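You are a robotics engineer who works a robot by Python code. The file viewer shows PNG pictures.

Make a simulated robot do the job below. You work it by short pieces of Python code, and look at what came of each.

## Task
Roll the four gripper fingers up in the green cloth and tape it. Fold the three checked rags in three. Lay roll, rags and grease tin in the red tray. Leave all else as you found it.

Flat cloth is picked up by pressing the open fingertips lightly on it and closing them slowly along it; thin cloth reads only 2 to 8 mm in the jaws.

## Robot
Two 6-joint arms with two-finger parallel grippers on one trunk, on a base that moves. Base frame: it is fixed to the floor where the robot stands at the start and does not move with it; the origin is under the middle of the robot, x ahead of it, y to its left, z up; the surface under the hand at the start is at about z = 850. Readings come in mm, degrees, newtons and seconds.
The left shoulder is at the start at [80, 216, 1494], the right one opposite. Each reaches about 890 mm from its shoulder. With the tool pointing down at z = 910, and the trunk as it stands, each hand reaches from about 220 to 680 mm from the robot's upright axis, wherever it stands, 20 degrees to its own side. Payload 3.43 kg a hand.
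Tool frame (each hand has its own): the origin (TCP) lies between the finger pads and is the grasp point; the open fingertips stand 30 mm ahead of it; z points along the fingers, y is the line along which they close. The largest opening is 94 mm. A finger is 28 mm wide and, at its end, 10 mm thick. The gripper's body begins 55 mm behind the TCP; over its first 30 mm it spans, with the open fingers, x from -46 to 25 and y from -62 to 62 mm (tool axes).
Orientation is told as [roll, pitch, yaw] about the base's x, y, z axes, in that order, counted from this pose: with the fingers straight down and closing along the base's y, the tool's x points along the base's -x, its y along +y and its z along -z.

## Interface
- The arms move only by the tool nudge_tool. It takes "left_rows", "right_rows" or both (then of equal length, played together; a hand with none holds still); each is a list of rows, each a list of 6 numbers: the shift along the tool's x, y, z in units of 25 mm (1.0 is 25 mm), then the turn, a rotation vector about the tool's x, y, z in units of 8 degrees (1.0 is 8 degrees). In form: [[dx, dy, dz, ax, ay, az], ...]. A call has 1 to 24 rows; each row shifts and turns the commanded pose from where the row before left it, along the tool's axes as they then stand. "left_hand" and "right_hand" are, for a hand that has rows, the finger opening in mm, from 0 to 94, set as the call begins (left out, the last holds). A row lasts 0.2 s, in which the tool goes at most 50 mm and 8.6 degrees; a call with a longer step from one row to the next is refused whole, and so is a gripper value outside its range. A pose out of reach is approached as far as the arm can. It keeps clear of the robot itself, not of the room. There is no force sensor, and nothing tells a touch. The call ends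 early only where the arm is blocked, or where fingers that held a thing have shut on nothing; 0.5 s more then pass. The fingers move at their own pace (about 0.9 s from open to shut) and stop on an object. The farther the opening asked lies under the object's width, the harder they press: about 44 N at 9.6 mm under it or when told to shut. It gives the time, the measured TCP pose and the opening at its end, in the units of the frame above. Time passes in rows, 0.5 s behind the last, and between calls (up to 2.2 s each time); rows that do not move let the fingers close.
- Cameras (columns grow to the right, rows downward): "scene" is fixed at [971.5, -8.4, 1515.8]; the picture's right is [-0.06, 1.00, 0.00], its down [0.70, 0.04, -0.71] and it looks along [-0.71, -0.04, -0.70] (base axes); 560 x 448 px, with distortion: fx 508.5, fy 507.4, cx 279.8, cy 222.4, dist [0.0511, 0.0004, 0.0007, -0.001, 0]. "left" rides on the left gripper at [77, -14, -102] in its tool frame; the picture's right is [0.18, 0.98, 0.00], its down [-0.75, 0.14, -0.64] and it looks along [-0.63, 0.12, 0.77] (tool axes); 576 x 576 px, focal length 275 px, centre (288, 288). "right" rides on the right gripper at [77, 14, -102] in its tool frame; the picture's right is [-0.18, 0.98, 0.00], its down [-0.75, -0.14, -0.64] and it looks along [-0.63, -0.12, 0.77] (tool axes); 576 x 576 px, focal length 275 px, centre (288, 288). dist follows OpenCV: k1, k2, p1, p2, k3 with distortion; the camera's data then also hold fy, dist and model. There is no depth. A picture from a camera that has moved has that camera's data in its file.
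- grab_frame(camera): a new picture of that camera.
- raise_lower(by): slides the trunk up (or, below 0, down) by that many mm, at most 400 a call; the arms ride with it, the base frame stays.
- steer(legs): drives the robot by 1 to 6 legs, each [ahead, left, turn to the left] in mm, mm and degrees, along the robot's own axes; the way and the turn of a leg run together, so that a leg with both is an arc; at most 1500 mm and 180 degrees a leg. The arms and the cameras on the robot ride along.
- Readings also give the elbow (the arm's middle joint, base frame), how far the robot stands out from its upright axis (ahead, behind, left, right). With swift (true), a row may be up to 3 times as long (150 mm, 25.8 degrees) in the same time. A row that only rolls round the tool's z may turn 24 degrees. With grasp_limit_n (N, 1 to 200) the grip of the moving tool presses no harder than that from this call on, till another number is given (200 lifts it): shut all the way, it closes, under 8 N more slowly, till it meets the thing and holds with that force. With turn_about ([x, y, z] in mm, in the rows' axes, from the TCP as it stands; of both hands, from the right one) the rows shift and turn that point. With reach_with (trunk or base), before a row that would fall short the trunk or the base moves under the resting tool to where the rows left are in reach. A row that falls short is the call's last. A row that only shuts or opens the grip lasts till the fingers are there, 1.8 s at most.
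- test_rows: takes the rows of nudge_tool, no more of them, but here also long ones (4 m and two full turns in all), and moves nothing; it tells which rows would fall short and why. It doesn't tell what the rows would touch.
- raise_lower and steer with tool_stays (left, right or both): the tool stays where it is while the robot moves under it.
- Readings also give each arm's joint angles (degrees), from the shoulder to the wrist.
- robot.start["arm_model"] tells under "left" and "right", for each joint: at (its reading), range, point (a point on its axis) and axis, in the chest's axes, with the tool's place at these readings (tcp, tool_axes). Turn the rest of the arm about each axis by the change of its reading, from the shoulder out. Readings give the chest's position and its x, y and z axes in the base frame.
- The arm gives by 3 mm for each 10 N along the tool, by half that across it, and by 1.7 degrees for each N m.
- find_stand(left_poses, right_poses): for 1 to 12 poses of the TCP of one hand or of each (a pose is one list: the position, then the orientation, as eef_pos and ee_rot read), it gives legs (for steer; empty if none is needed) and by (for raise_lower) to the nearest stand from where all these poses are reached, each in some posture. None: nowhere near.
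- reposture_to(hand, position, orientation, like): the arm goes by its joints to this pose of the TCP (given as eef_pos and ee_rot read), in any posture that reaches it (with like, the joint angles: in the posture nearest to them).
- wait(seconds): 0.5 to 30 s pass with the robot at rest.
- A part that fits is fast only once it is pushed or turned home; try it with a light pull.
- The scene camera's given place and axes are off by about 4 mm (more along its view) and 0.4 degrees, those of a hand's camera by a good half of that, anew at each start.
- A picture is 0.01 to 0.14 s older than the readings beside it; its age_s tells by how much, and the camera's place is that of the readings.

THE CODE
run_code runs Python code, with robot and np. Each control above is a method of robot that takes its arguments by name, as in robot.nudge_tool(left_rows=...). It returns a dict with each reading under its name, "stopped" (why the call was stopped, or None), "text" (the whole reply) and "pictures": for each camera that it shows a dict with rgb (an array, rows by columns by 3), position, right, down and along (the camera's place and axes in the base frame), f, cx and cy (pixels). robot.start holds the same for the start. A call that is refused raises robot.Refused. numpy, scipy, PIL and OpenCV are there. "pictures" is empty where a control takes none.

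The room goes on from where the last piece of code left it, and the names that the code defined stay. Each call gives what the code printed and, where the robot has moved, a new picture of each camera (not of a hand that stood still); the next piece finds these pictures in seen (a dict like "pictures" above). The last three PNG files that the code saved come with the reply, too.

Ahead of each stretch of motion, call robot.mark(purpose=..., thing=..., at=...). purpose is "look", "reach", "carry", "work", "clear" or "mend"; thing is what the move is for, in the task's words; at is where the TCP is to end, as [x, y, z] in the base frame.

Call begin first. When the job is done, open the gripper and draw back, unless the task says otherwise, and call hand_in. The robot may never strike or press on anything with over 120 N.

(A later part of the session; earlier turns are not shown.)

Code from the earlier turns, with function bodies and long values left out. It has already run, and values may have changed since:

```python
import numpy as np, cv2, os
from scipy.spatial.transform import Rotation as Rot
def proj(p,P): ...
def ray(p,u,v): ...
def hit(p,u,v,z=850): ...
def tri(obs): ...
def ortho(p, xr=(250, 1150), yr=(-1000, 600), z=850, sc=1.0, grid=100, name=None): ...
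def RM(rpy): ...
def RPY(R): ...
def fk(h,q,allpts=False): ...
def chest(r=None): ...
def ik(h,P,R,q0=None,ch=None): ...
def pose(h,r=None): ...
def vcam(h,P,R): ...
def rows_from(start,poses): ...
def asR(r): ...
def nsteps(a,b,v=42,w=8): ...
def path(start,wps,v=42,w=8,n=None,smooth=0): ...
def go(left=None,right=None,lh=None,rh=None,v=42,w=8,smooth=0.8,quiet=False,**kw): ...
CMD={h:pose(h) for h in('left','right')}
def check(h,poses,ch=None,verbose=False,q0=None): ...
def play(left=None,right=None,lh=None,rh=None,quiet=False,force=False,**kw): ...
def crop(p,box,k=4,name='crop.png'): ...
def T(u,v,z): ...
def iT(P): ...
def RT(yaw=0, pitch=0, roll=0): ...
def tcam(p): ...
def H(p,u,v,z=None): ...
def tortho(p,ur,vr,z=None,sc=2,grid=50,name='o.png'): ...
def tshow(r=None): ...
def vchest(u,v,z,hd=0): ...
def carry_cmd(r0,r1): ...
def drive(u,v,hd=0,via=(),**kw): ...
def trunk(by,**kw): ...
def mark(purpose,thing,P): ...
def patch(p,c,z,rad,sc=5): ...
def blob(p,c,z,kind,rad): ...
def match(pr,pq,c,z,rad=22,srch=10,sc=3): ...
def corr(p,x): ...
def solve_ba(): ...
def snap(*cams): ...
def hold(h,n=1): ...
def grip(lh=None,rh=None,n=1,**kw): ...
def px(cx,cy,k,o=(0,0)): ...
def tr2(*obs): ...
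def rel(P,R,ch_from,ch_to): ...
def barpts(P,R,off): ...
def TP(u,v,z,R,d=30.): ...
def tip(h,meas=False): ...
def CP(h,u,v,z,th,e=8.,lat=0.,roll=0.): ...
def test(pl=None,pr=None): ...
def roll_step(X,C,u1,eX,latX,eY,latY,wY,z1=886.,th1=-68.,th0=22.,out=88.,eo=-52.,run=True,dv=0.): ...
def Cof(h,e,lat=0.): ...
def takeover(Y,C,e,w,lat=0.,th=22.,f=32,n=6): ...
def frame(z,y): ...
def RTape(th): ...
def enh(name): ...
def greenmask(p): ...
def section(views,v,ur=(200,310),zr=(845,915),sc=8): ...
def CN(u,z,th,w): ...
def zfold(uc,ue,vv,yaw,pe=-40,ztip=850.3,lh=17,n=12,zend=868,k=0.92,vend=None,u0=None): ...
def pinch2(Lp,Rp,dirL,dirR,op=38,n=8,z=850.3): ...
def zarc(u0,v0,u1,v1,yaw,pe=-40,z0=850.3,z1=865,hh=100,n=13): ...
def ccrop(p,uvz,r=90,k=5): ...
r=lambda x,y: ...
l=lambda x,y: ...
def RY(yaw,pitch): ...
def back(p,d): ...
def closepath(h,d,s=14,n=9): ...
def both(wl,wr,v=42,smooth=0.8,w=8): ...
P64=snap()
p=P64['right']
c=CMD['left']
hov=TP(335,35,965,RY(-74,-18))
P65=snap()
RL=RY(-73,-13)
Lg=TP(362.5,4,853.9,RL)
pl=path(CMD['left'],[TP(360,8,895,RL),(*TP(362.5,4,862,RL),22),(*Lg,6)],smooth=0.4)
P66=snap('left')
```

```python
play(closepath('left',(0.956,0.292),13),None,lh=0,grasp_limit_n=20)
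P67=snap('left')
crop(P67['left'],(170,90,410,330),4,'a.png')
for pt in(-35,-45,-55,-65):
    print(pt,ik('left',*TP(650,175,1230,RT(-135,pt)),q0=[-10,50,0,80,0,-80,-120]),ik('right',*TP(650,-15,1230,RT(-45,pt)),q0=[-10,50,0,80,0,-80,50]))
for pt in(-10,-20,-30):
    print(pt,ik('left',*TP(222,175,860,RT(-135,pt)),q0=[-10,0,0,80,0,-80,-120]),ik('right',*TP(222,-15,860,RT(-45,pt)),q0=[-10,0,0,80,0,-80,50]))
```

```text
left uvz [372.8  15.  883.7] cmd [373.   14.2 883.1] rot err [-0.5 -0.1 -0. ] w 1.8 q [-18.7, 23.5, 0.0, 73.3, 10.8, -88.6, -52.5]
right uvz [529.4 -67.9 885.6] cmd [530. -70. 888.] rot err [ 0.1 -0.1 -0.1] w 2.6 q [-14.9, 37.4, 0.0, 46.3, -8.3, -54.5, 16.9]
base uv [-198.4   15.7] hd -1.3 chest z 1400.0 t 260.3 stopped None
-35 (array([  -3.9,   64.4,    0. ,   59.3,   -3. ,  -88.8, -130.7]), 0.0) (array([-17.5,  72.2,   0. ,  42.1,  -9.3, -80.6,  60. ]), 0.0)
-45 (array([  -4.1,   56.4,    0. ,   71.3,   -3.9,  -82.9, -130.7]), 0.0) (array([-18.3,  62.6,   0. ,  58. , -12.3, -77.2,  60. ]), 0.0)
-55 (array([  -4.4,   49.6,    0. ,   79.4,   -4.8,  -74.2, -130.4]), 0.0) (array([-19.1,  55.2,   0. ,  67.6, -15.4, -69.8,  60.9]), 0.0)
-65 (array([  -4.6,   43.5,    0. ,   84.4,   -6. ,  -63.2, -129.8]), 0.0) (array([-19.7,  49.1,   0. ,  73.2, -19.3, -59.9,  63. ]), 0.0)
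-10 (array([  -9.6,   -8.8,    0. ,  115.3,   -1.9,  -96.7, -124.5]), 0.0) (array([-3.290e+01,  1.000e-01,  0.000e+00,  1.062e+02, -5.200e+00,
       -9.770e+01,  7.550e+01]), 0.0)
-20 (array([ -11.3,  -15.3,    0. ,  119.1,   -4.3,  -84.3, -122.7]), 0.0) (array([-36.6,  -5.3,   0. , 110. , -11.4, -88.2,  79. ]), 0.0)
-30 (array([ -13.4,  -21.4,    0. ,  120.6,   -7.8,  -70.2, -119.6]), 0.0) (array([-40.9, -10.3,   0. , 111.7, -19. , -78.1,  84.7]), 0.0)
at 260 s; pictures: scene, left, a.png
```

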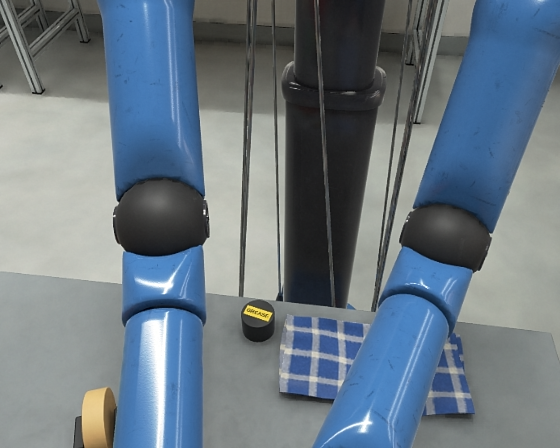

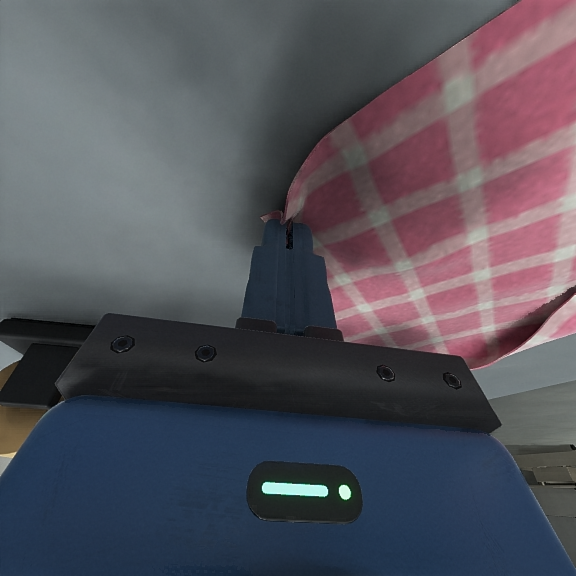

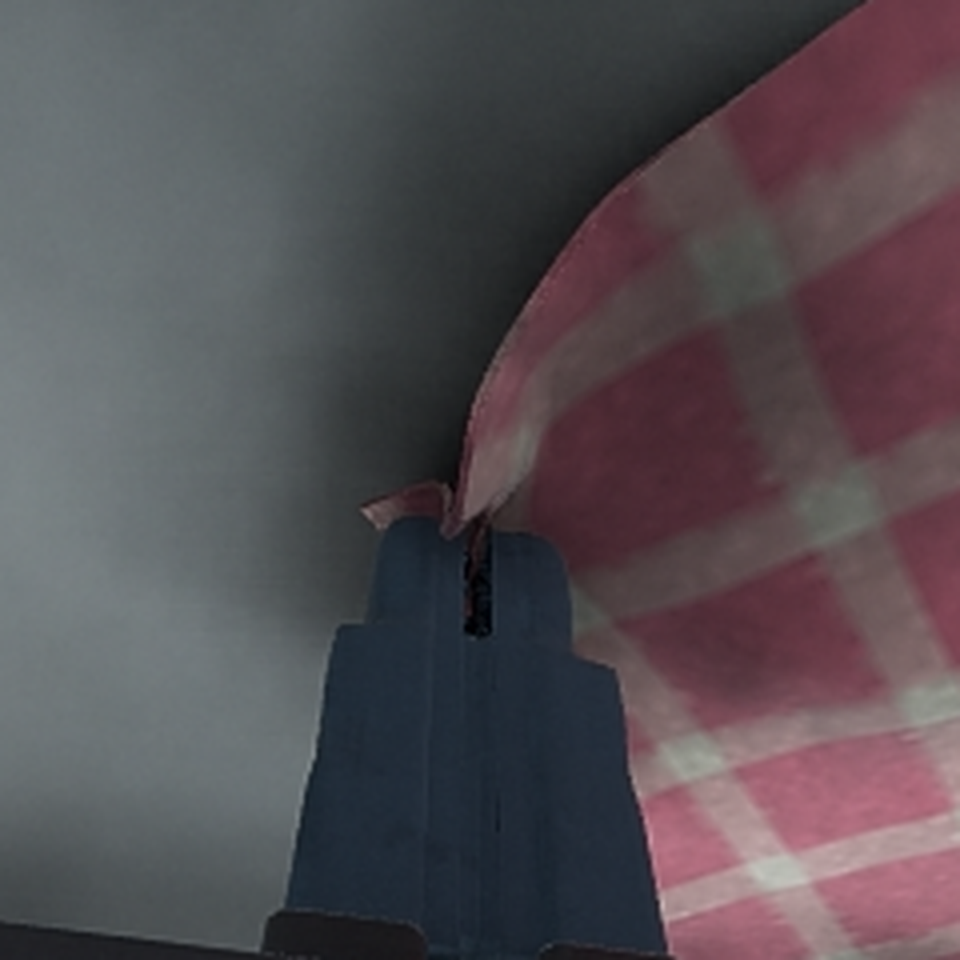

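```python
from scipy.spatial.transform import Slerp
def slerp(Ra,Rb,s): return Slerp([0,1],Rot.from_matrix([Ra,Rb]))(s).as_matrix()
l0=tip('left'); r0=tip('right'); m0=(l0+r0)/2; d0=l0-r0; a0=np.arctan2(d0[1],d0[0]); s0=np.hypot(*d0[:2])
print(l0,r0,np.degrees(a0),s0)
m1=np.array([640,80,1232.]); a1=np.pi/2; s1=189
RLe=RT(-135,-42); RRe=RT(-45,-42)
pl=[];pr=[]
for s in np.linspace(0,1,16)[1:]:
    e=0.5*s+0.5*(0.5-0.5*np.cos(np.pi*s))
    k=np.clip((e-0.03)/0.75,0,1); k=0.5*k+0.5*(0.5-0.5*np.cos(np.pi*k))
    m=m0+(m1-m0)*np.array([e,k,e]); a=a0+(a1-a0)*k; d=(s0+(s1-s0)*k)/2*np.array([np.cos(a),np.sin(a),0])
    pl.append(TP(*(m+d),slerp(CMD['left'][1],RLe,k))); pr.append(TP(*(m-d),slerp(CMD['right'][1],RRe,k)))
def steps(h,ps):
    r=np.array(rows_from(CMD[h],ps)); return (np.linalg.norm(r[:,:3],axis=1)*25).max().round(1),(np.linalg.norm(r[:,3:],axis=1)*8).max().round(1)
print(steps('left',pl),steps('right',pr),check('left',pl),check('right',pr),test(pl,pr))
```

```text
[374.928   7.796 853.9  ] [545. -70. 862.] 155.41923166554076 187.02059458786886
(np.float64(46.1), np.float64(11.0)) (np.float64(33.0), np.float64(6.7)) (0, np.float64(16.6), array([  -4.2,   57.3,    0. ,   71.7,   -3.7,  -87.1, -130.8])) (0, np.float64(33.6), array([-18.4,  63.3,   0. ,  58.4, -11.5, -81.2,  59.7])) every row is in reach
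at 260 s; pictures: scene
```

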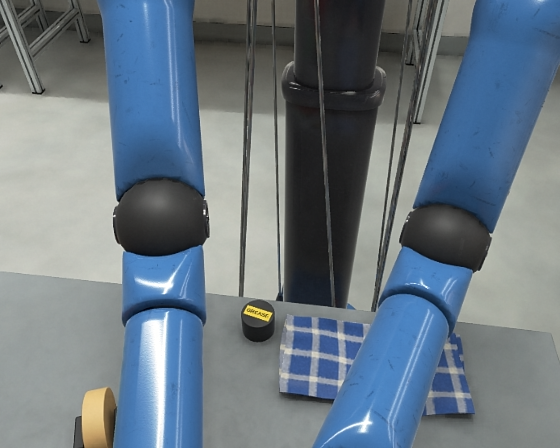

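```python
pl=[];pr=[]
for s in np.linspace(0,1,20)[1:]:
    e=0.6*s+0.4*(0.5-0.5*np.cos(np.pi*s))
    k=np.clip((e-0.03)/0.8,0,1); k=0.6*k+0.4*(0.5-0.5*np.cos(np.pi*k))
    m=m0+(m1-m0)*np.array([e,k,e]); a=a0+(a1-a0)*k; d=(s0+(s1-s0)*k)/2*np.array([np.cos(a),np.sin(a),0])
    pl.append(TP(*(m+d),slerp(CMD['left'][1],RLe,k))); pr.append(TP(*(m-d),slerp(CMD['right'][1],RRe,k)))
def gap(pl,pr):
    out=[]
    for (Pl,Rl),(Pr,Rr) in zip(pl,pr):
        A=[Pl+Rl@np.array(x) for x in[(0,0,-70),(0,55,-70),(0,-55,-70),(0,0,-140),(0,0,-205),(77,-14,-102)]]
        B=[Pr+Rr@np.array(x) for x in[(0,0,-70),(0,55,-70),(0,-55,-70),(0,0,-140),(0,0,-205),(77,14,-102)]]
        out.append(int(min(np.linalg.norm(x-y) for x in A for y in B)))
    return out
print(steps('left',pl),steps('right',pr),gap(pl,pr),test(pl,pr))
mark('work','pink checked rag',pl[-1][0])
play(pl,pr)
P68=snap()
```

```text
(np.float64(33.7), np.float64(7.5)) (np.float64(24.7), np.float64(4.6)) [96, 97, 99, 101, 103, 105, 107, 109, 110, 111, 111, 111, 111, 111, 111, 111, 111, 111, 111] every row is in reach
left uvz [ 619.7  176.4 1251.4] cmd [ 619.9  174.5 1254.3] rot err [ 0.   0.1 -0. ] w 1.8 q [-4.0, 56.8, 0.0, 72.2, -3.5, -87.2, -130.9]
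right uvz [ 619.8  -12.4 1252.2] cmd [ 619.9  -14.5 1254.3] rot err [-0.1  0.  -0.2] w 2.6 q [-18.7, 63.1, 0.0, 58.7, -11.8, -81.3, 60.0]
base uv [-198.5   15.7] hd -1.3 chest z 1400.0 t 264.6 stopped None
at 266 s; pictures: scene, right, left
```

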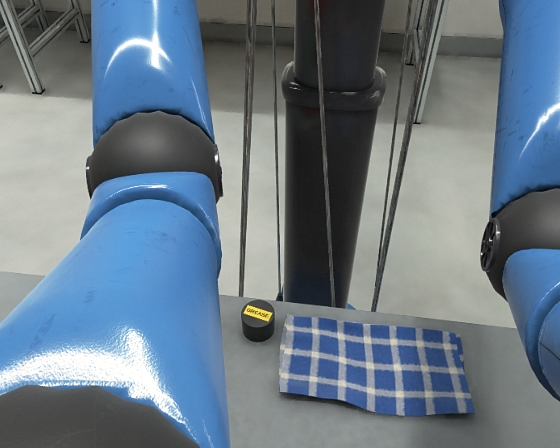

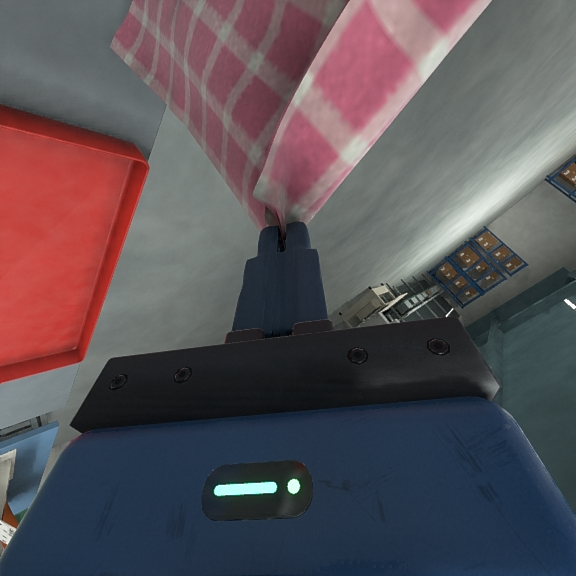

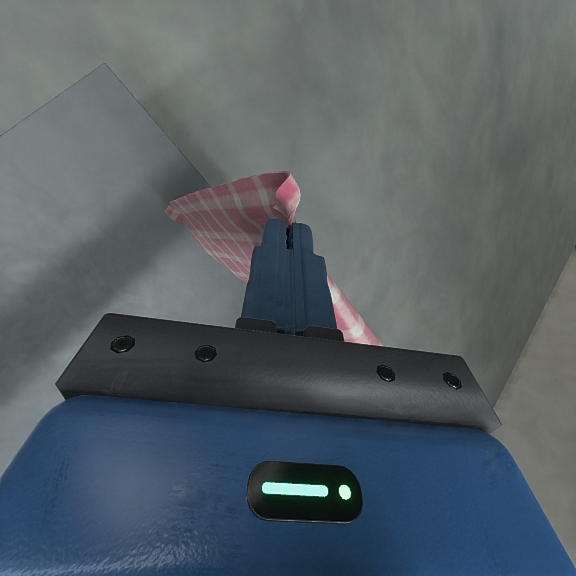

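```python
for z in(855,875,895): print(z,H(P68['right'],111,45,z).round(),H(P68['left'],165,211,z).round())
crop(P68['right'],(90,0,500,260),2,'a.png'); crop(P68['left'],(150,150,400,360),4,'b.png')
```

```text
855 [674. -55. 855.] [668. 194. 855.]
875 [667. -50. 875.] [665. 196. 875.]
895 [660. -45. 895.] [661. 198. 895.]
at 266 s; pictures: a.png, b.png
```

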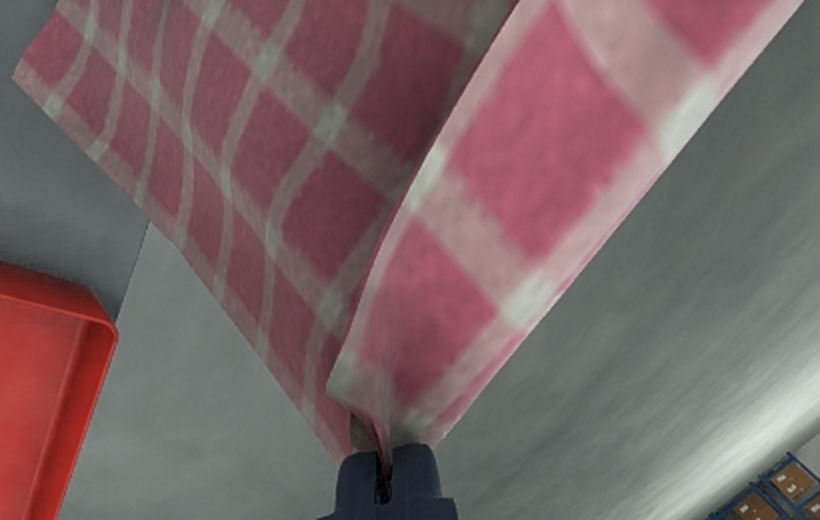

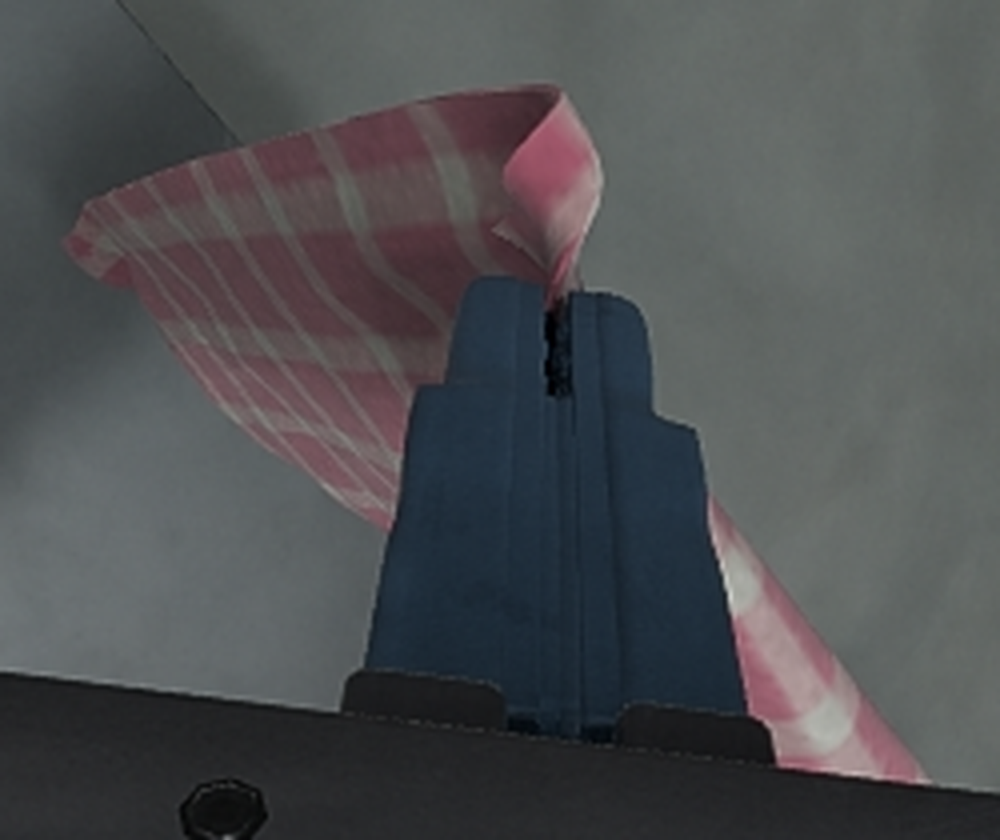

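```python
prof=[(612,79,1188,-42),(480,75,1072,-34),(330,70,955,-22),(245,68,897,-13)]
wl=[TP(u,v+95,z,RT(-135,p)) for u,v,z,p in prof]; wr=[TP(u,v-95,z,RT(-45,p)) for u,v,z,p in prof]
pl,pr=both(wl,wr,v=32)
print(len(pl),check('left',pl),check('right',pr),test(pl,pr))
mark('work','pink checked rag',TP(224,163,858,RT(-135,-8))[0])
play(pl,pr)
P69=snap()
```

```text
16 (0, np.float64(14.7), array([ -11.5,   -5.5,    0. ,  118.6,   -2.9, -100.3, -123.1])) (0, np.float64(14.0), array([ -30.4,    1.7,    0. ,  110.7,   -6.4, -101. ,   72.3])) every row is in reach
left uvz [237.7 163.9 924.1] cmd [238.3 163.  926.2] rot err [-0.3  0.  -0.1] w 1.8 q [-11.1, -5.7, 0.0, 118.4, -2.5, -99.9, -123.3]
right uvz [236.8 -24.9 924.5] cmd [238.3 -27.  926.2] rot err [ 0.2 -0.1  0.1] w 2.6 q [-30.7, 1.5, 0.0, 110.6, -6.3, -100.5, 72.6]
base uv [-198.4   15.7] hd -1.3 chest z 1400.0 t 271.3 stopped None
at 271 s; pictures: scene, right, left
```

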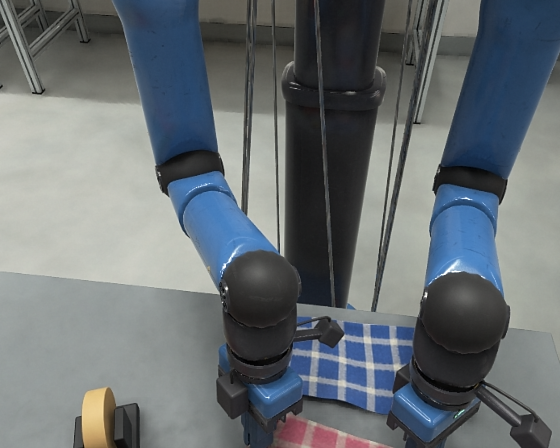

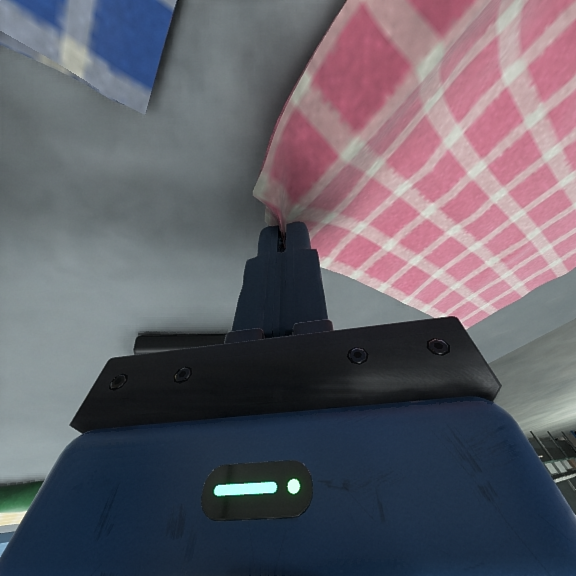

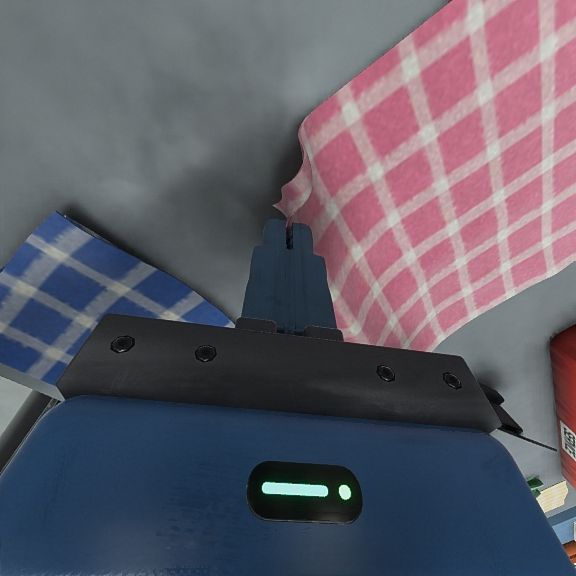

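```python
RL=RT(-135); RR=RT(-45)
wl=[(*TP(230,163,874,RT(-135,-5)),22),(*TP(226,163,859,RL),14),(*TP(226,163,852,RL),7)]
wr=[(*TP(230,-27,874,RT(-45,-5)),22),(*TP(226,-27,859,RR),14),(*TP(226,-27,852,RR),7)]
pl,pr=both(wl,wr,smooth=0.3)
print(test(pl,pr))
play(pl,pr)
prof=[0.0,0.35,0.8,1.0]
pl=[TP(226-10*k,163+10*k,852,RL) for k in prof]; pr=[TP(226-10*k,-27-10*k,852,RR) for k in prof]
wl=[(*TP(216,173,880,RL),20),TP(300,168,945,RT(-115,-6)),TP(420,158,965,RT(-90,-10))]
wr=[(*TP(216,-37,880,RR),20),TP(300,-30,945,RT(10,-6)),TP(420,-22,965,RT(90,-10))]
n=max(len(path(pl[-1],wl,45,8.4)),len(path(pr[-1],wr,45,8.4)))
pl+=path(pl[-1],wl,45,8.4,n=n,smooth=0.6); pr+=path(pr[-1],wr,45,8.4,n=n,smooth=0.6)
print(len(pl),check('left',pl),check('right',pr),gap(pl,pr),test(pl,pr))
```

```text
every row is in reach
left uvz [226.  163.5 882.8] cmd [226. 163. 882.] rot err [-0.2 -0.3 -0. ] w 1.8 q [-10.0, -1.8, 0.0, 107.5, 0.1, -105.4, -123.7]
right uvz [225.1 -25.1 882.4] cmd [226. -27. 882.] rot err [-0.1 -0.1  0.1] w 2.6 q [-28.3, 5.2, 0.0, 99.4, 0.0, -104.7, 71.9]
base uv [-198.4   15.7] hd -1.3 chest z 1400.3 t 272.6 stopped None
22 (0, np.float64(1.0), array([  -7.2,   26.1,    0. ,   89.6,   -1.5, -105.9,  -82.1])) (0, np.float64(2.5), array([ -20.9,   31.6,    0. ,   80.3,   -3.4, -102.6,  -71.4])) [112, 119, 128, 132, 132, 129, 123, 119, 117, 116, 118, 122, 126, 132, 140, 150, 156, 161, 168, 174, 177, 179] every row is in reach
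at 273 s; pictures: scene, right, left
```

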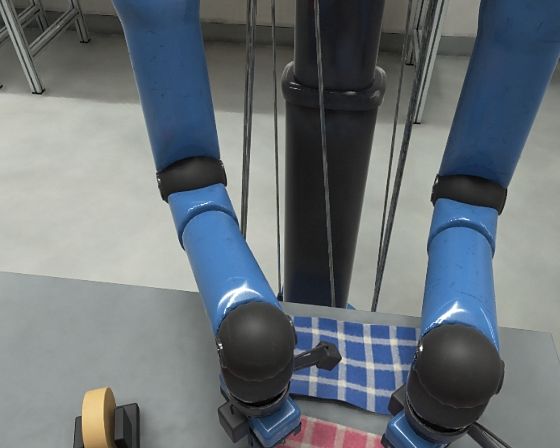

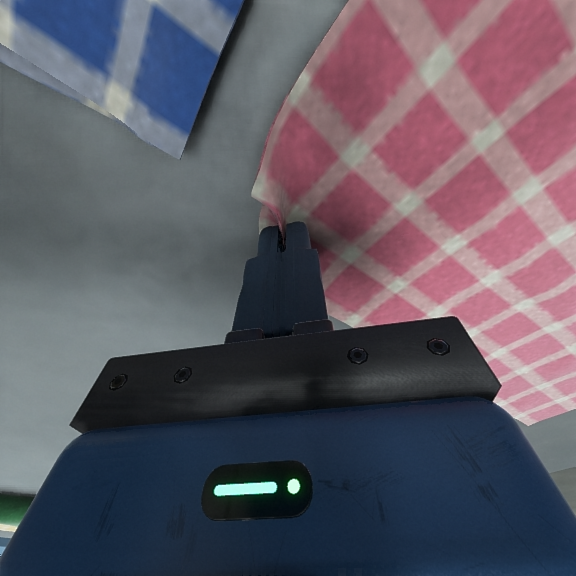

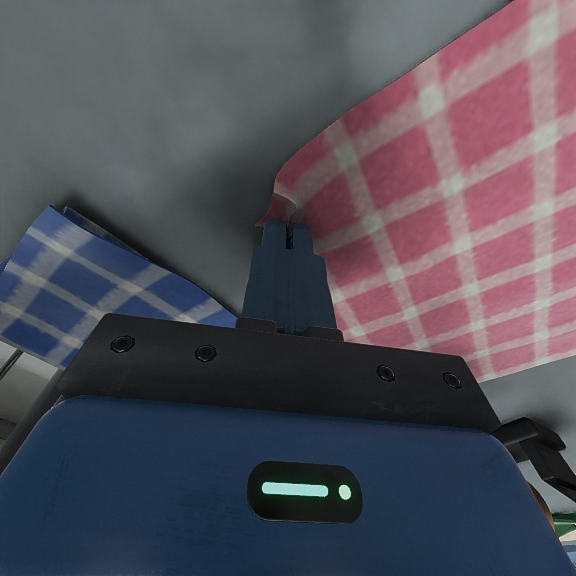

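```python
prof=[0.0,0.35,0.8,1.0]
pl=[TP(226-10*k,163+10*k,852,RL) for k in prof]; pr=[TP(226-10*k,-27-10*k,852,RR) for k in prof]
wl=[(*TP(216,173,878,RT(-135,-3)),20),TP(300,168,945,RT(-115,-12)),TP(425,160,965,RT(-90,-12))]
wr=[(*TP(216,-37,878,RT(-45,-3)),20),TP(300,-32,945,RT(-65,-12)),TP(425,-26,965,RT(-90,-12))]
n=max(len(path(pl[-1],wl,42,8)),len(path(pr[-1],wr,42,8)))
pl+=path(pl[-1],wl,42,8,n=n,smooth=0.6); pr+=path(pr[-1],wr,42,8,n=n,smooth=0.6)
print(len(pl),check('left',pl),check('right',pr),gap(pl,pr),test(pl,pr))
# the fold that follows
fl=[TP(448,160,880,RT(-90)),TP(448,160,850,RT(-90))]+zarc(433,160,200,160,-90)
fr=[TP(448,-26,880,RT(-90)),TP(448,-26,850,RT(-90))]+zarc(433,-26,200,-26,-90)
print(check('left',fl),check('right',fr),test([pl[-1]]+fl,[pr[-1]]+fr))
for cz in(1370,1350):
    c=chest(); c=(c[0]+[0,0,cz-1400],c[1]); print(cz,check('left',fl,c),check('right',fr,c))
```

```text
12 (0, np.float64(6.2), array([  -7. ,   25.5,    0. ,   90.2,   -1.7, -104. ,  -82.3])) (0, np.float64(7.2), array([ -20.6,   30.9,    0. ,   81.3,   -4. , -100.9,  108.2])) [112, 119, 128, 132, 132, 135, 133, 129, 125, 120, 116, 114] every row is in reach
(0, np.float64(13.7), array([-22.7, -29.2,   0. , 122. , -18.2, -56.8, -60.9])) (0, np.float64(15.4), array([-47.2, -18.1,   0. , 114.8, -29.5, -69.3, 139.7])) every row is in reach
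1370 (0, np.float64(8.7), array([-22.7, -29.3,   0. , 127.5, -17.2, -61.8, -62.8])) (0, np.float64(10.4), array([-47.2, -17.8,   0. , 120. , -28.6, -74. , 136.9]))
1350 (0, np.float64(5.3), array([-22.7, -29.1,   0. , 131. , -16.7, -65.4, -64. ])) (0, np.float64(7.1), array([-47.2, -17.4,   0. , 123.2, -28.2, -77.3, 135.1]))
at 273 s; pictures: scene
```

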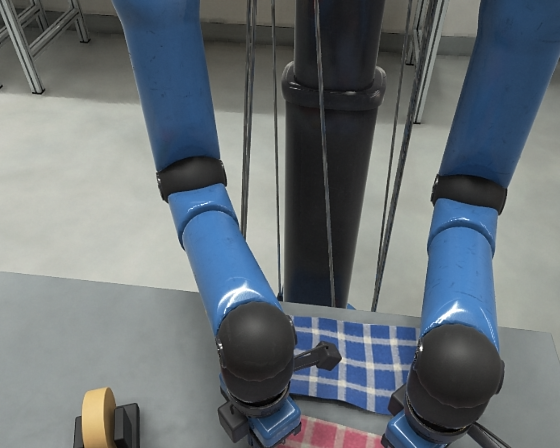

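```python
mark('reach','pink checked rag',TP(448,160,850,RT(-90))[0])
play(pl,pr,lh=38,rh=38)
P70=snap()
tortho(P70['left'],(140,640),(-120,260),sc=2,name='o1.png')
tortho(P70['right'],(140,640),(-120,260),sc=2,name='o2.png')
```

```text
left uvz [418.7 161.  991.1] cmd [418.8 160.  994.3] rot err [-0.1 -0.2  0.1] w 37.8 q [-6.9, 25.0, 0.0, 90.7, -1.7, -103.6, -82.3]
right uvz [418.7 -24.1 991.3] cmd [418.8 -26.  994.3] rot err [-0.  -0.1  0. ] w 37.6 q [-20.9, 30.6, 0.0, 81.5, -4.1, -100.6, 108.4]
base uv [-198.4   15.7] hd -1.3 chest z 1400.0 t 276.6 stopped None
at 277 s; pictures: scene, right, left, o1.png, o2.png
```

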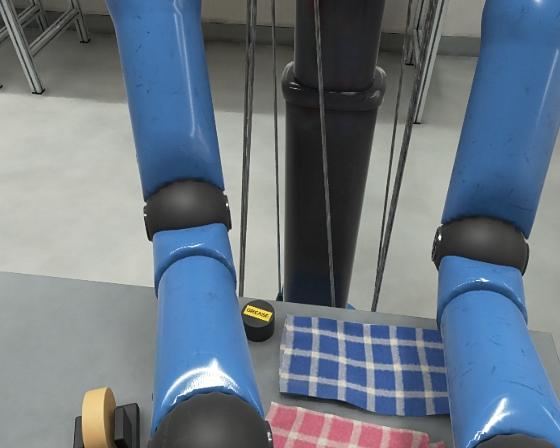

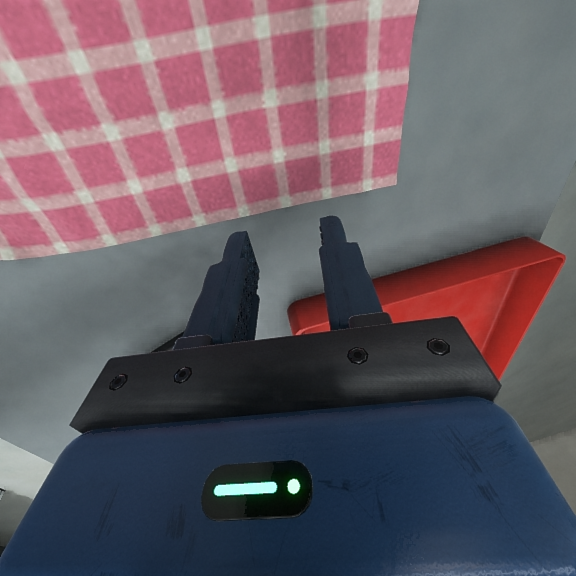

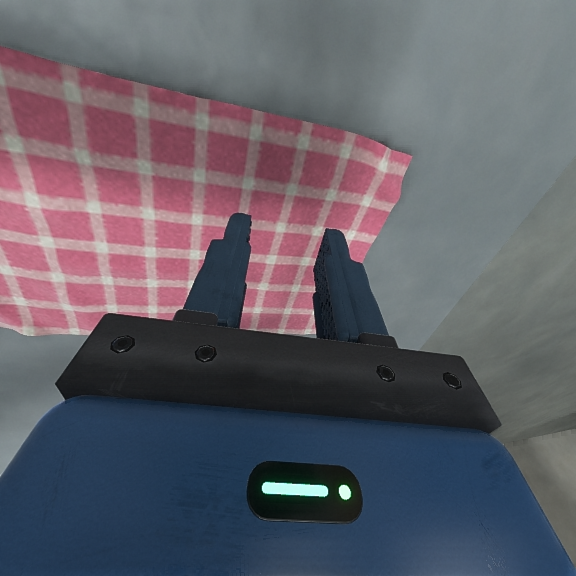

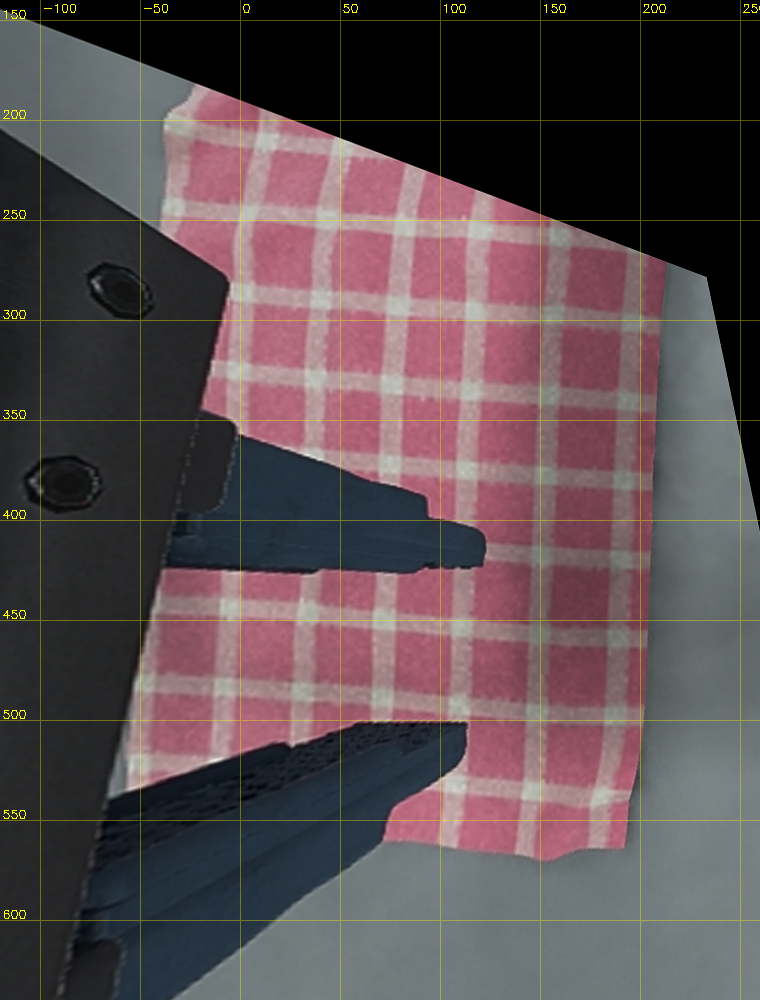

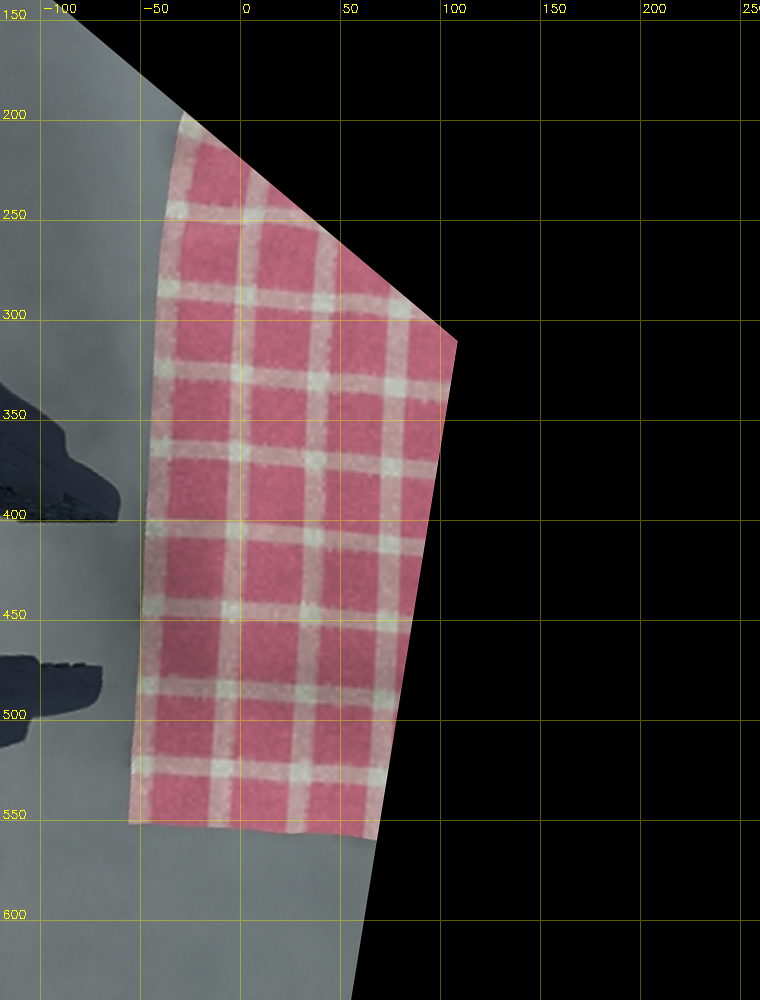

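```python
tortho(P70['scene'],(100,260),(-80,260),sc=3,grid=20,name='o.png')
crop(P70['scene'],(250,370,470,448),5,'a.png')
```

```text
at 277 s; pictures: o.png, a.png
```

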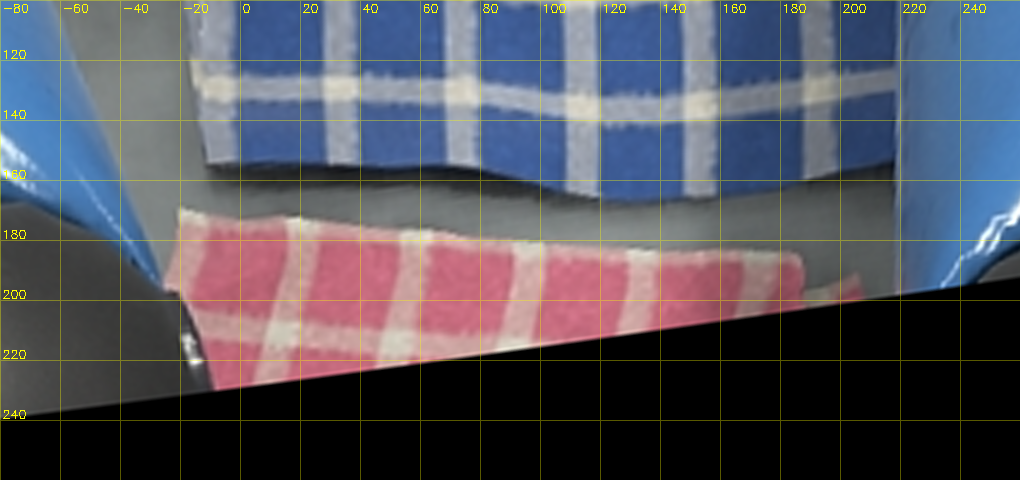

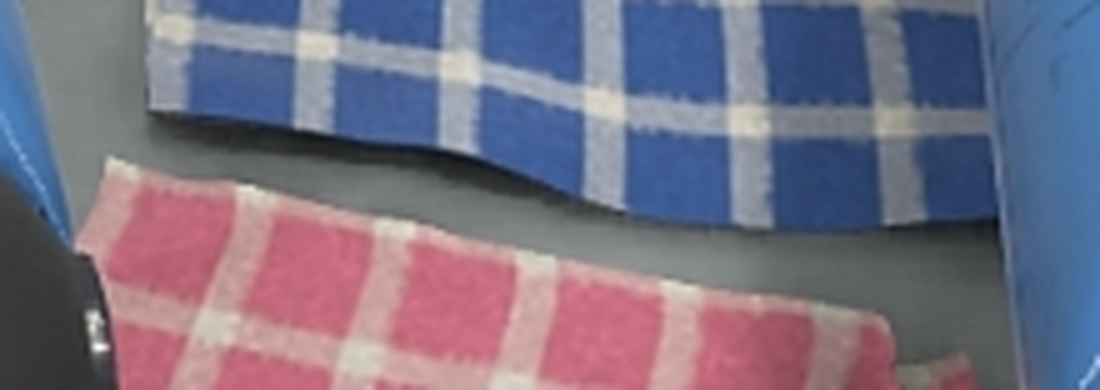

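```python
RA=RT(-93.5)
wl=[TP(435,168,890,RA),(*TP(435,168,860,RA),20),(*TP(435,168,852,RA),6)]
wr=[TP(424.5,-11,890,RA),(*TP(424.5,-11,860,RA),20),(*TP(424.5,-11,852,RA),6)]
pl,pr=both(wl,wr,smooth=0.4)
print(gap(pl,pr),test(pl,pr))
play(pl,pr)
play(closepath('left',(-1,0.06),15.5),closepath('right',(-1,0.06),15.5),lh=0,rh=0,grasp_limit_n=20)
P71=snap()
```

```text
[111, 108, 108, 108, 108] every row is in reach
left uvz [435.3 168.5 881.5] cmd [435. 168. 882.] rot err [-0.3 -0.1 -0.1] w 37.8 q [-5.1, 33.3, 0.0, 57.6, 0.3, -90.8, -87.1]
right uvz [424.   -9.5 881.4] cmd [424.5 -11.  882. ] rot err [-0.  -0.1  0. ] w 37.6 q [-20.6, 40.2, 0.0, 45.4, 0.0, -85.6, 112.8]
base uv [-198.5   15.7] hd -1.3 chest z 1400.2 t 278.1 stopped None
left uvz [420.  169.5 881.4] cmd [419.5 168.9 882. ] rot err [-0.1 -0.4 -0.2] w 2.3 q [-5.4, 29.9, 0.0, 63.5, 0.0, -93.0, -87.1]
right uvz [408.7  -8.5 881.5] cmd [409.  -10.1 882. ] rot err [ 0.2 -0.3 -0.4] w 2.0 q [-21.2, 36.1, 0.0, 52.8, 0.0, -88.6, 113.8]
base uv [-198.5   15.7] hd -1.3 chest z 1400.0 t 280.2 stopped None
at 280 s; pictures: scene, right, left
```

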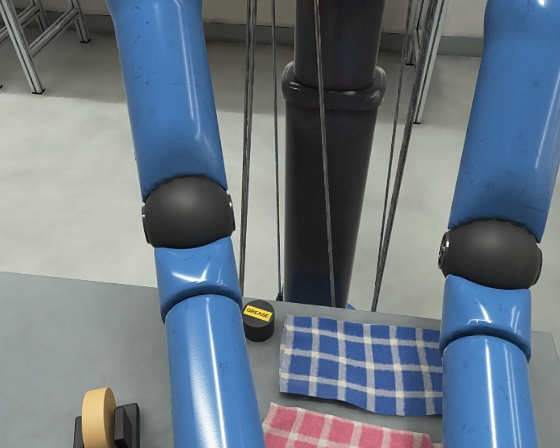

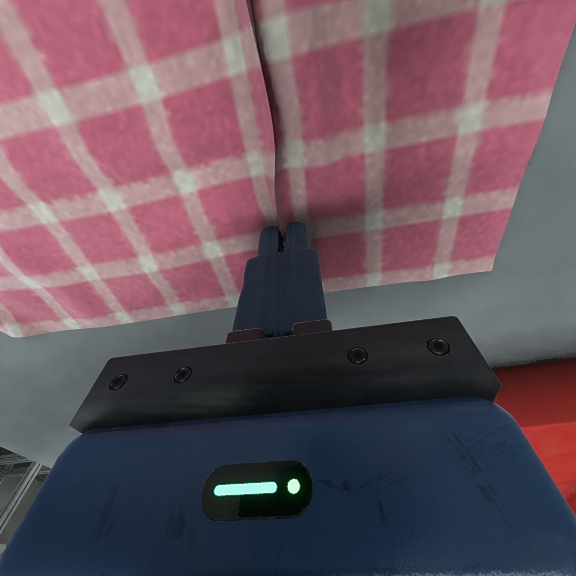

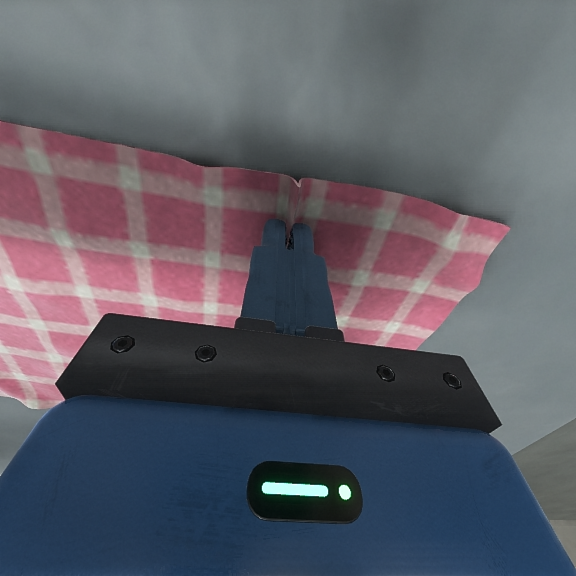

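```python
pl=zarc(419.5,168.9,194,183,-93.5,pe=-36,z0=852,z1=866); pr=zarc(409,-10.1,182,4,-93.5,pe=-36,z0=852,z1=866)
print(check('left',pl),check('right',pr),test(pl,pr))
mark('work','pink checked rag',pl[-1][0])
play(pl,pr)
P72=snap()
```

```text
(0, np.float64(11.2), array([-14.9, -29.6,   0. , 124.3, -10.9, -60.3, -74.9])) (0, np.float64(12.2), array([-52.6, -15. ,   0. , 114.4, -28.1, -76.7, 145.8])) every row is in reach
left uvz [176.3 183.6 887.6] cmd [176.4 183.  890.3] rot err [-0.1  0.2 -0.1] w 2.2 q [-14.6, -29.8, 0.0, 124.0, -10.5, -59.8, -75.1]
right uvz [163.9   5.8 888.3] cmd [164.4   4.  890.3] rot err [-0.   0.4  0.1] w 2.2 q [-52.9, -14.8, 0.0, 114.1, -28.0, -76.8, 145.9]
base uv [-198.4   15.7] hd -1.3 chest z 1400.0 t 283.8 stopped None
at 284 s; pictures: scene, right, left
```

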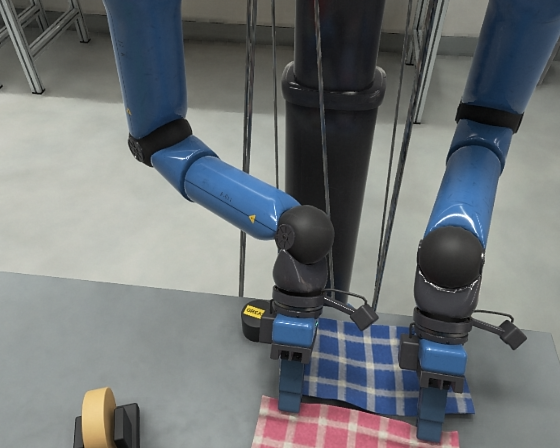

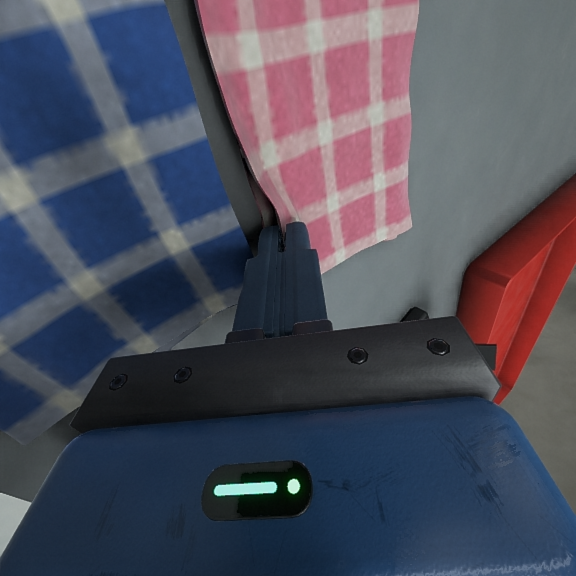

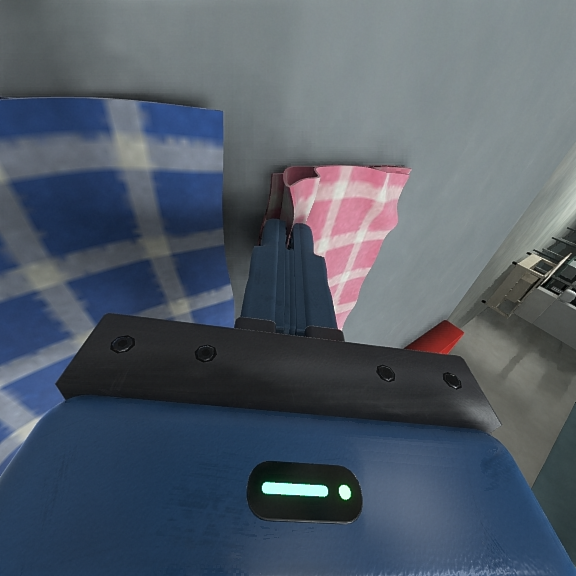

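```python
ch0=chest(); chY=vchest(-295,-968,1400,0)
Lh=TP(285,-878,1000,RT(-90,-16)); Rh=TP(285,-1058,1000,RT(-90,-16))
fl=[Lh,TP(293,-878,880,RT(-90)),TP(293,-878,850,RT(-90))]+zarc(277,-878,40,-878,-90,pe=-36)
fr=[Rh,TP(293,-1058,880,RT(-90)),TP(293,-1058,850,RT(-90))]+zarc(277,-1058,40,-1058,-90,pe=-36)
fl.append(back(fl[-1],35)); fr.append(back(fr[-1],35))
print(check('left',fl,chY),check('right',fr,chY,q0=[-15,20,0,90,0,-100,105]))
Lr=rel(*Lh,chY,ch0); Rr=rel(*Rh,chY,ch0)
a=TP(192,183,865,RT(-93.5,-36)); b=TP(181,4,865,RT(-93.5,-36))
pl=[a,back(a,1),back(a,4),back(a,14),back(a,32)]; pr=[b,back(b,1),back(b,4),back(b,14),back(b,32)]
wl=[TP(200,170,950,RT(-92,-32)),Lr]; wr=[TP(195,-10,950,RT(-92,-32)),Rr]
n=max(len(path(pl[-1],wl,42)),len(path(pr[-1],wr,42)))
pl+=path(pl[-1],wl,42,n=n,smooth=0.8); pr+=path(pr[-1],wr,42,n=n,smooth=0.8)
print(len(pl),check('left',pl),check('right',pr),test(pl,pr))
print(test([pl[-1]]+[rel(*x,chY,ch0) for x in fl],[pr[-1]]+[rel(*x,chY,ch0) for x in fr]))
```

```text
(0, np.float64(6.0), array([-53.3, -32.4,   0. , 130.7, -29. , -76.7, -35.4])) (0, np.float64(6.0), array([-53.3, -32.4,   0. , 130.7, -28.9, -76.6, 144.6]))
12 (0, np.float64(6.0), array([ -16.2,   21.6,    0. ,  102.9,   -4.7, -109. ,  -75.9])) (0, np.float64(6.0), array([ -16.2,   21.6,    0. ,  102.9,   -4.6, -109. ,  104.1])) every row is in reach
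every row is in reach
at 284 s; pictures: scene
```

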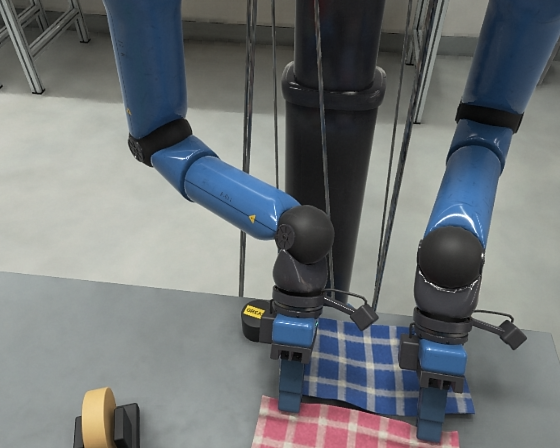

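```python
mark('clear','pink checked rag',Lr[0])
play(pl,pr,lh=24,rh=24)
P73=snap()
tortho(P73['left'],(100,400),(-120,260),z=858,sc=2.4,name='o1.png')
tortho(P73['scene'],(0,260),(-100,280),z=858,sc=2.4,name='o2.png')
```

```text
left uvz [ 376.7   96.4 1026.6] cmd [ 377.    94.6 1028.8] rot err [-0.2  0.2 -0. ] w 24.2 q [-15.9, 21.4, 0.0, 102.7, -4.4, -108.8, -76.0]
right uvz [ 372.5  -84.  1027.2] cmd [ 372.9  -85.4 1028.8] rot err [ 0.   0.1 -0.1] w 24.2 q [-16.3, 21.5, 0.0, 102.6, -4.6, -108.8, 104.3]
base uv [-198.4   15.7] hd -1.3 chest z 1400.0 t 286.8 stopped None
at 287 s; pictures: scene, right, left, o1.png, o2.png
```

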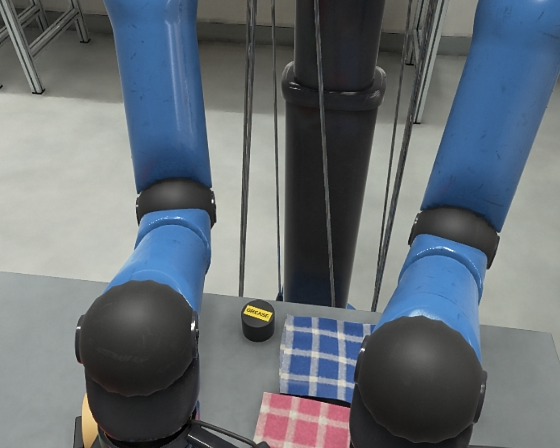

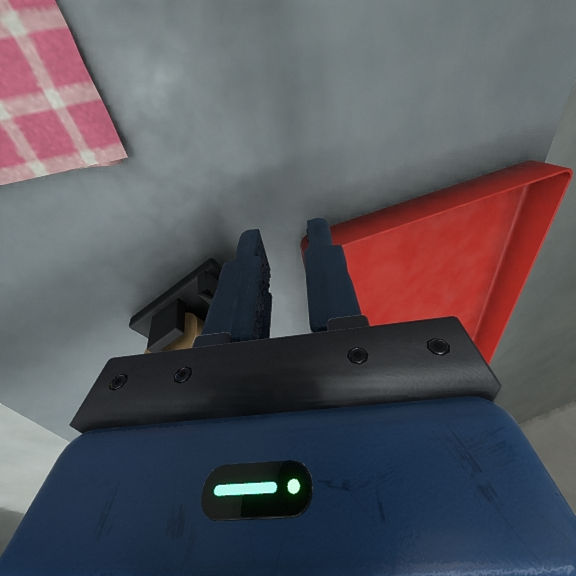

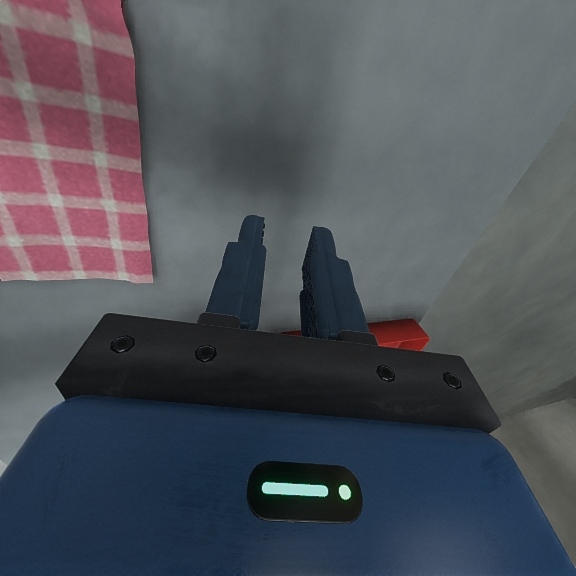

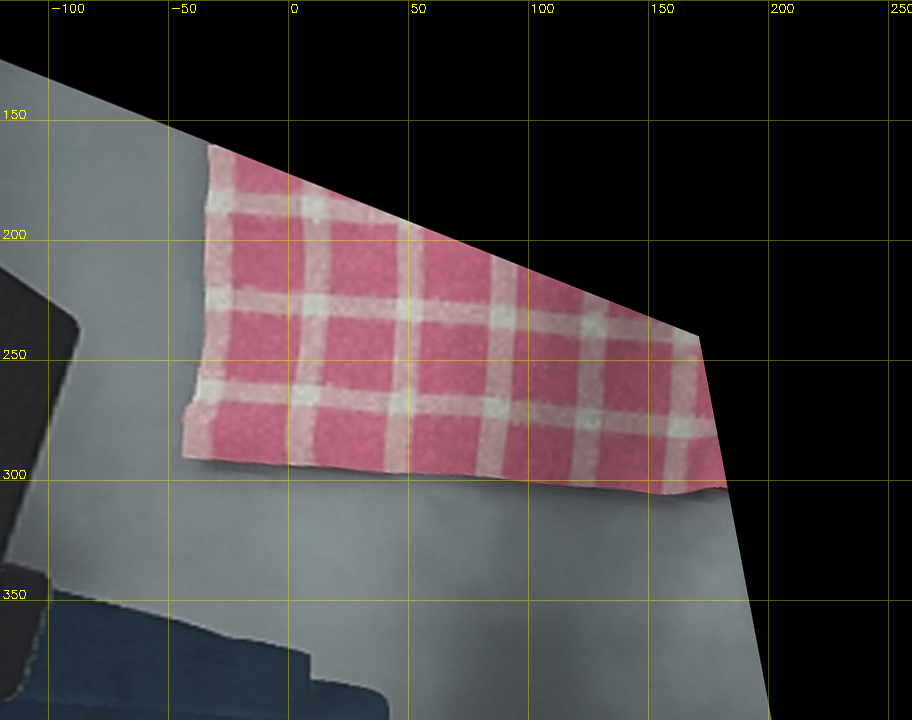

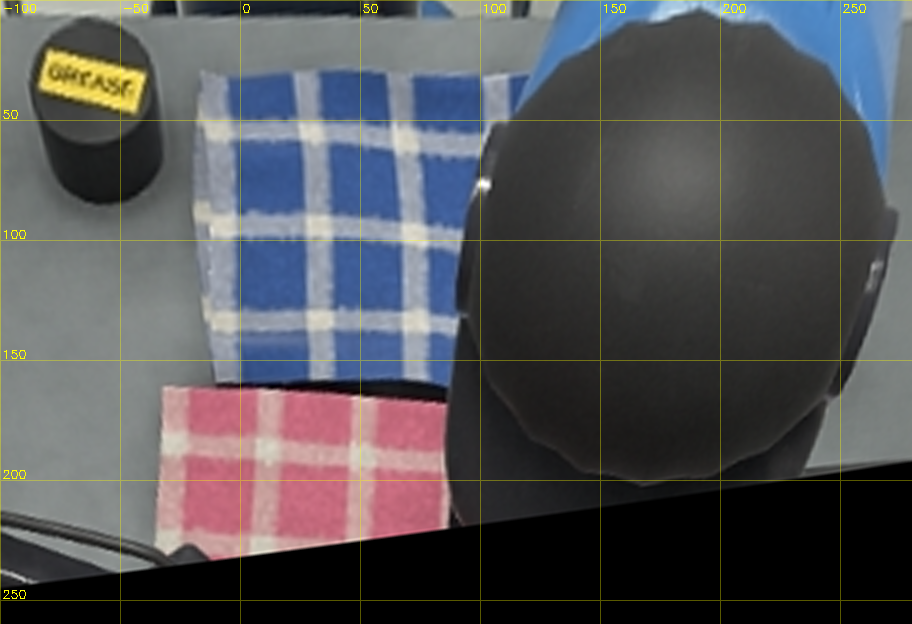

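```python
mark('reach','yellow checked rag',TP(293,-878,850,RT(-90))[0])
drive(-293,-968,0)
P74=snap('left','right')
tortho(P74['left'],(-20,480),(-1180,-780),sc=2,name='o1.png')
tortho(P74['right'],(-20,480),(-1180,-780),sc=2,name='o2.png')
```

```text
[[-83.44473504916851, -984.7570695399775, 1.2999999999999998]]
left uvz [ 285.1 -875.6 1026.1] cmd [ 285.8 -877.2 1028.2] rot err [-0.2  0.   0. ] w 24.2 q [-16.0, 21.3, 0.0, 102.8, -4.4, -108.8, -76.0]
right uvz [  287.  -1055.4  1026.8] cmd [  288.  -1057.2  1028.3] rot err [ 0.   0.  -0.1] w 24.2 q [-16.4, 21.4, 0.0, 102.8, -4.7, -108.8, 104.4]
base uv [-288.6 -977.6] hd 0.6 chest z 1400.0 t 292.9 stopped None
at 293 s; pictures: scene, right, left, o1.png, o2.png
```

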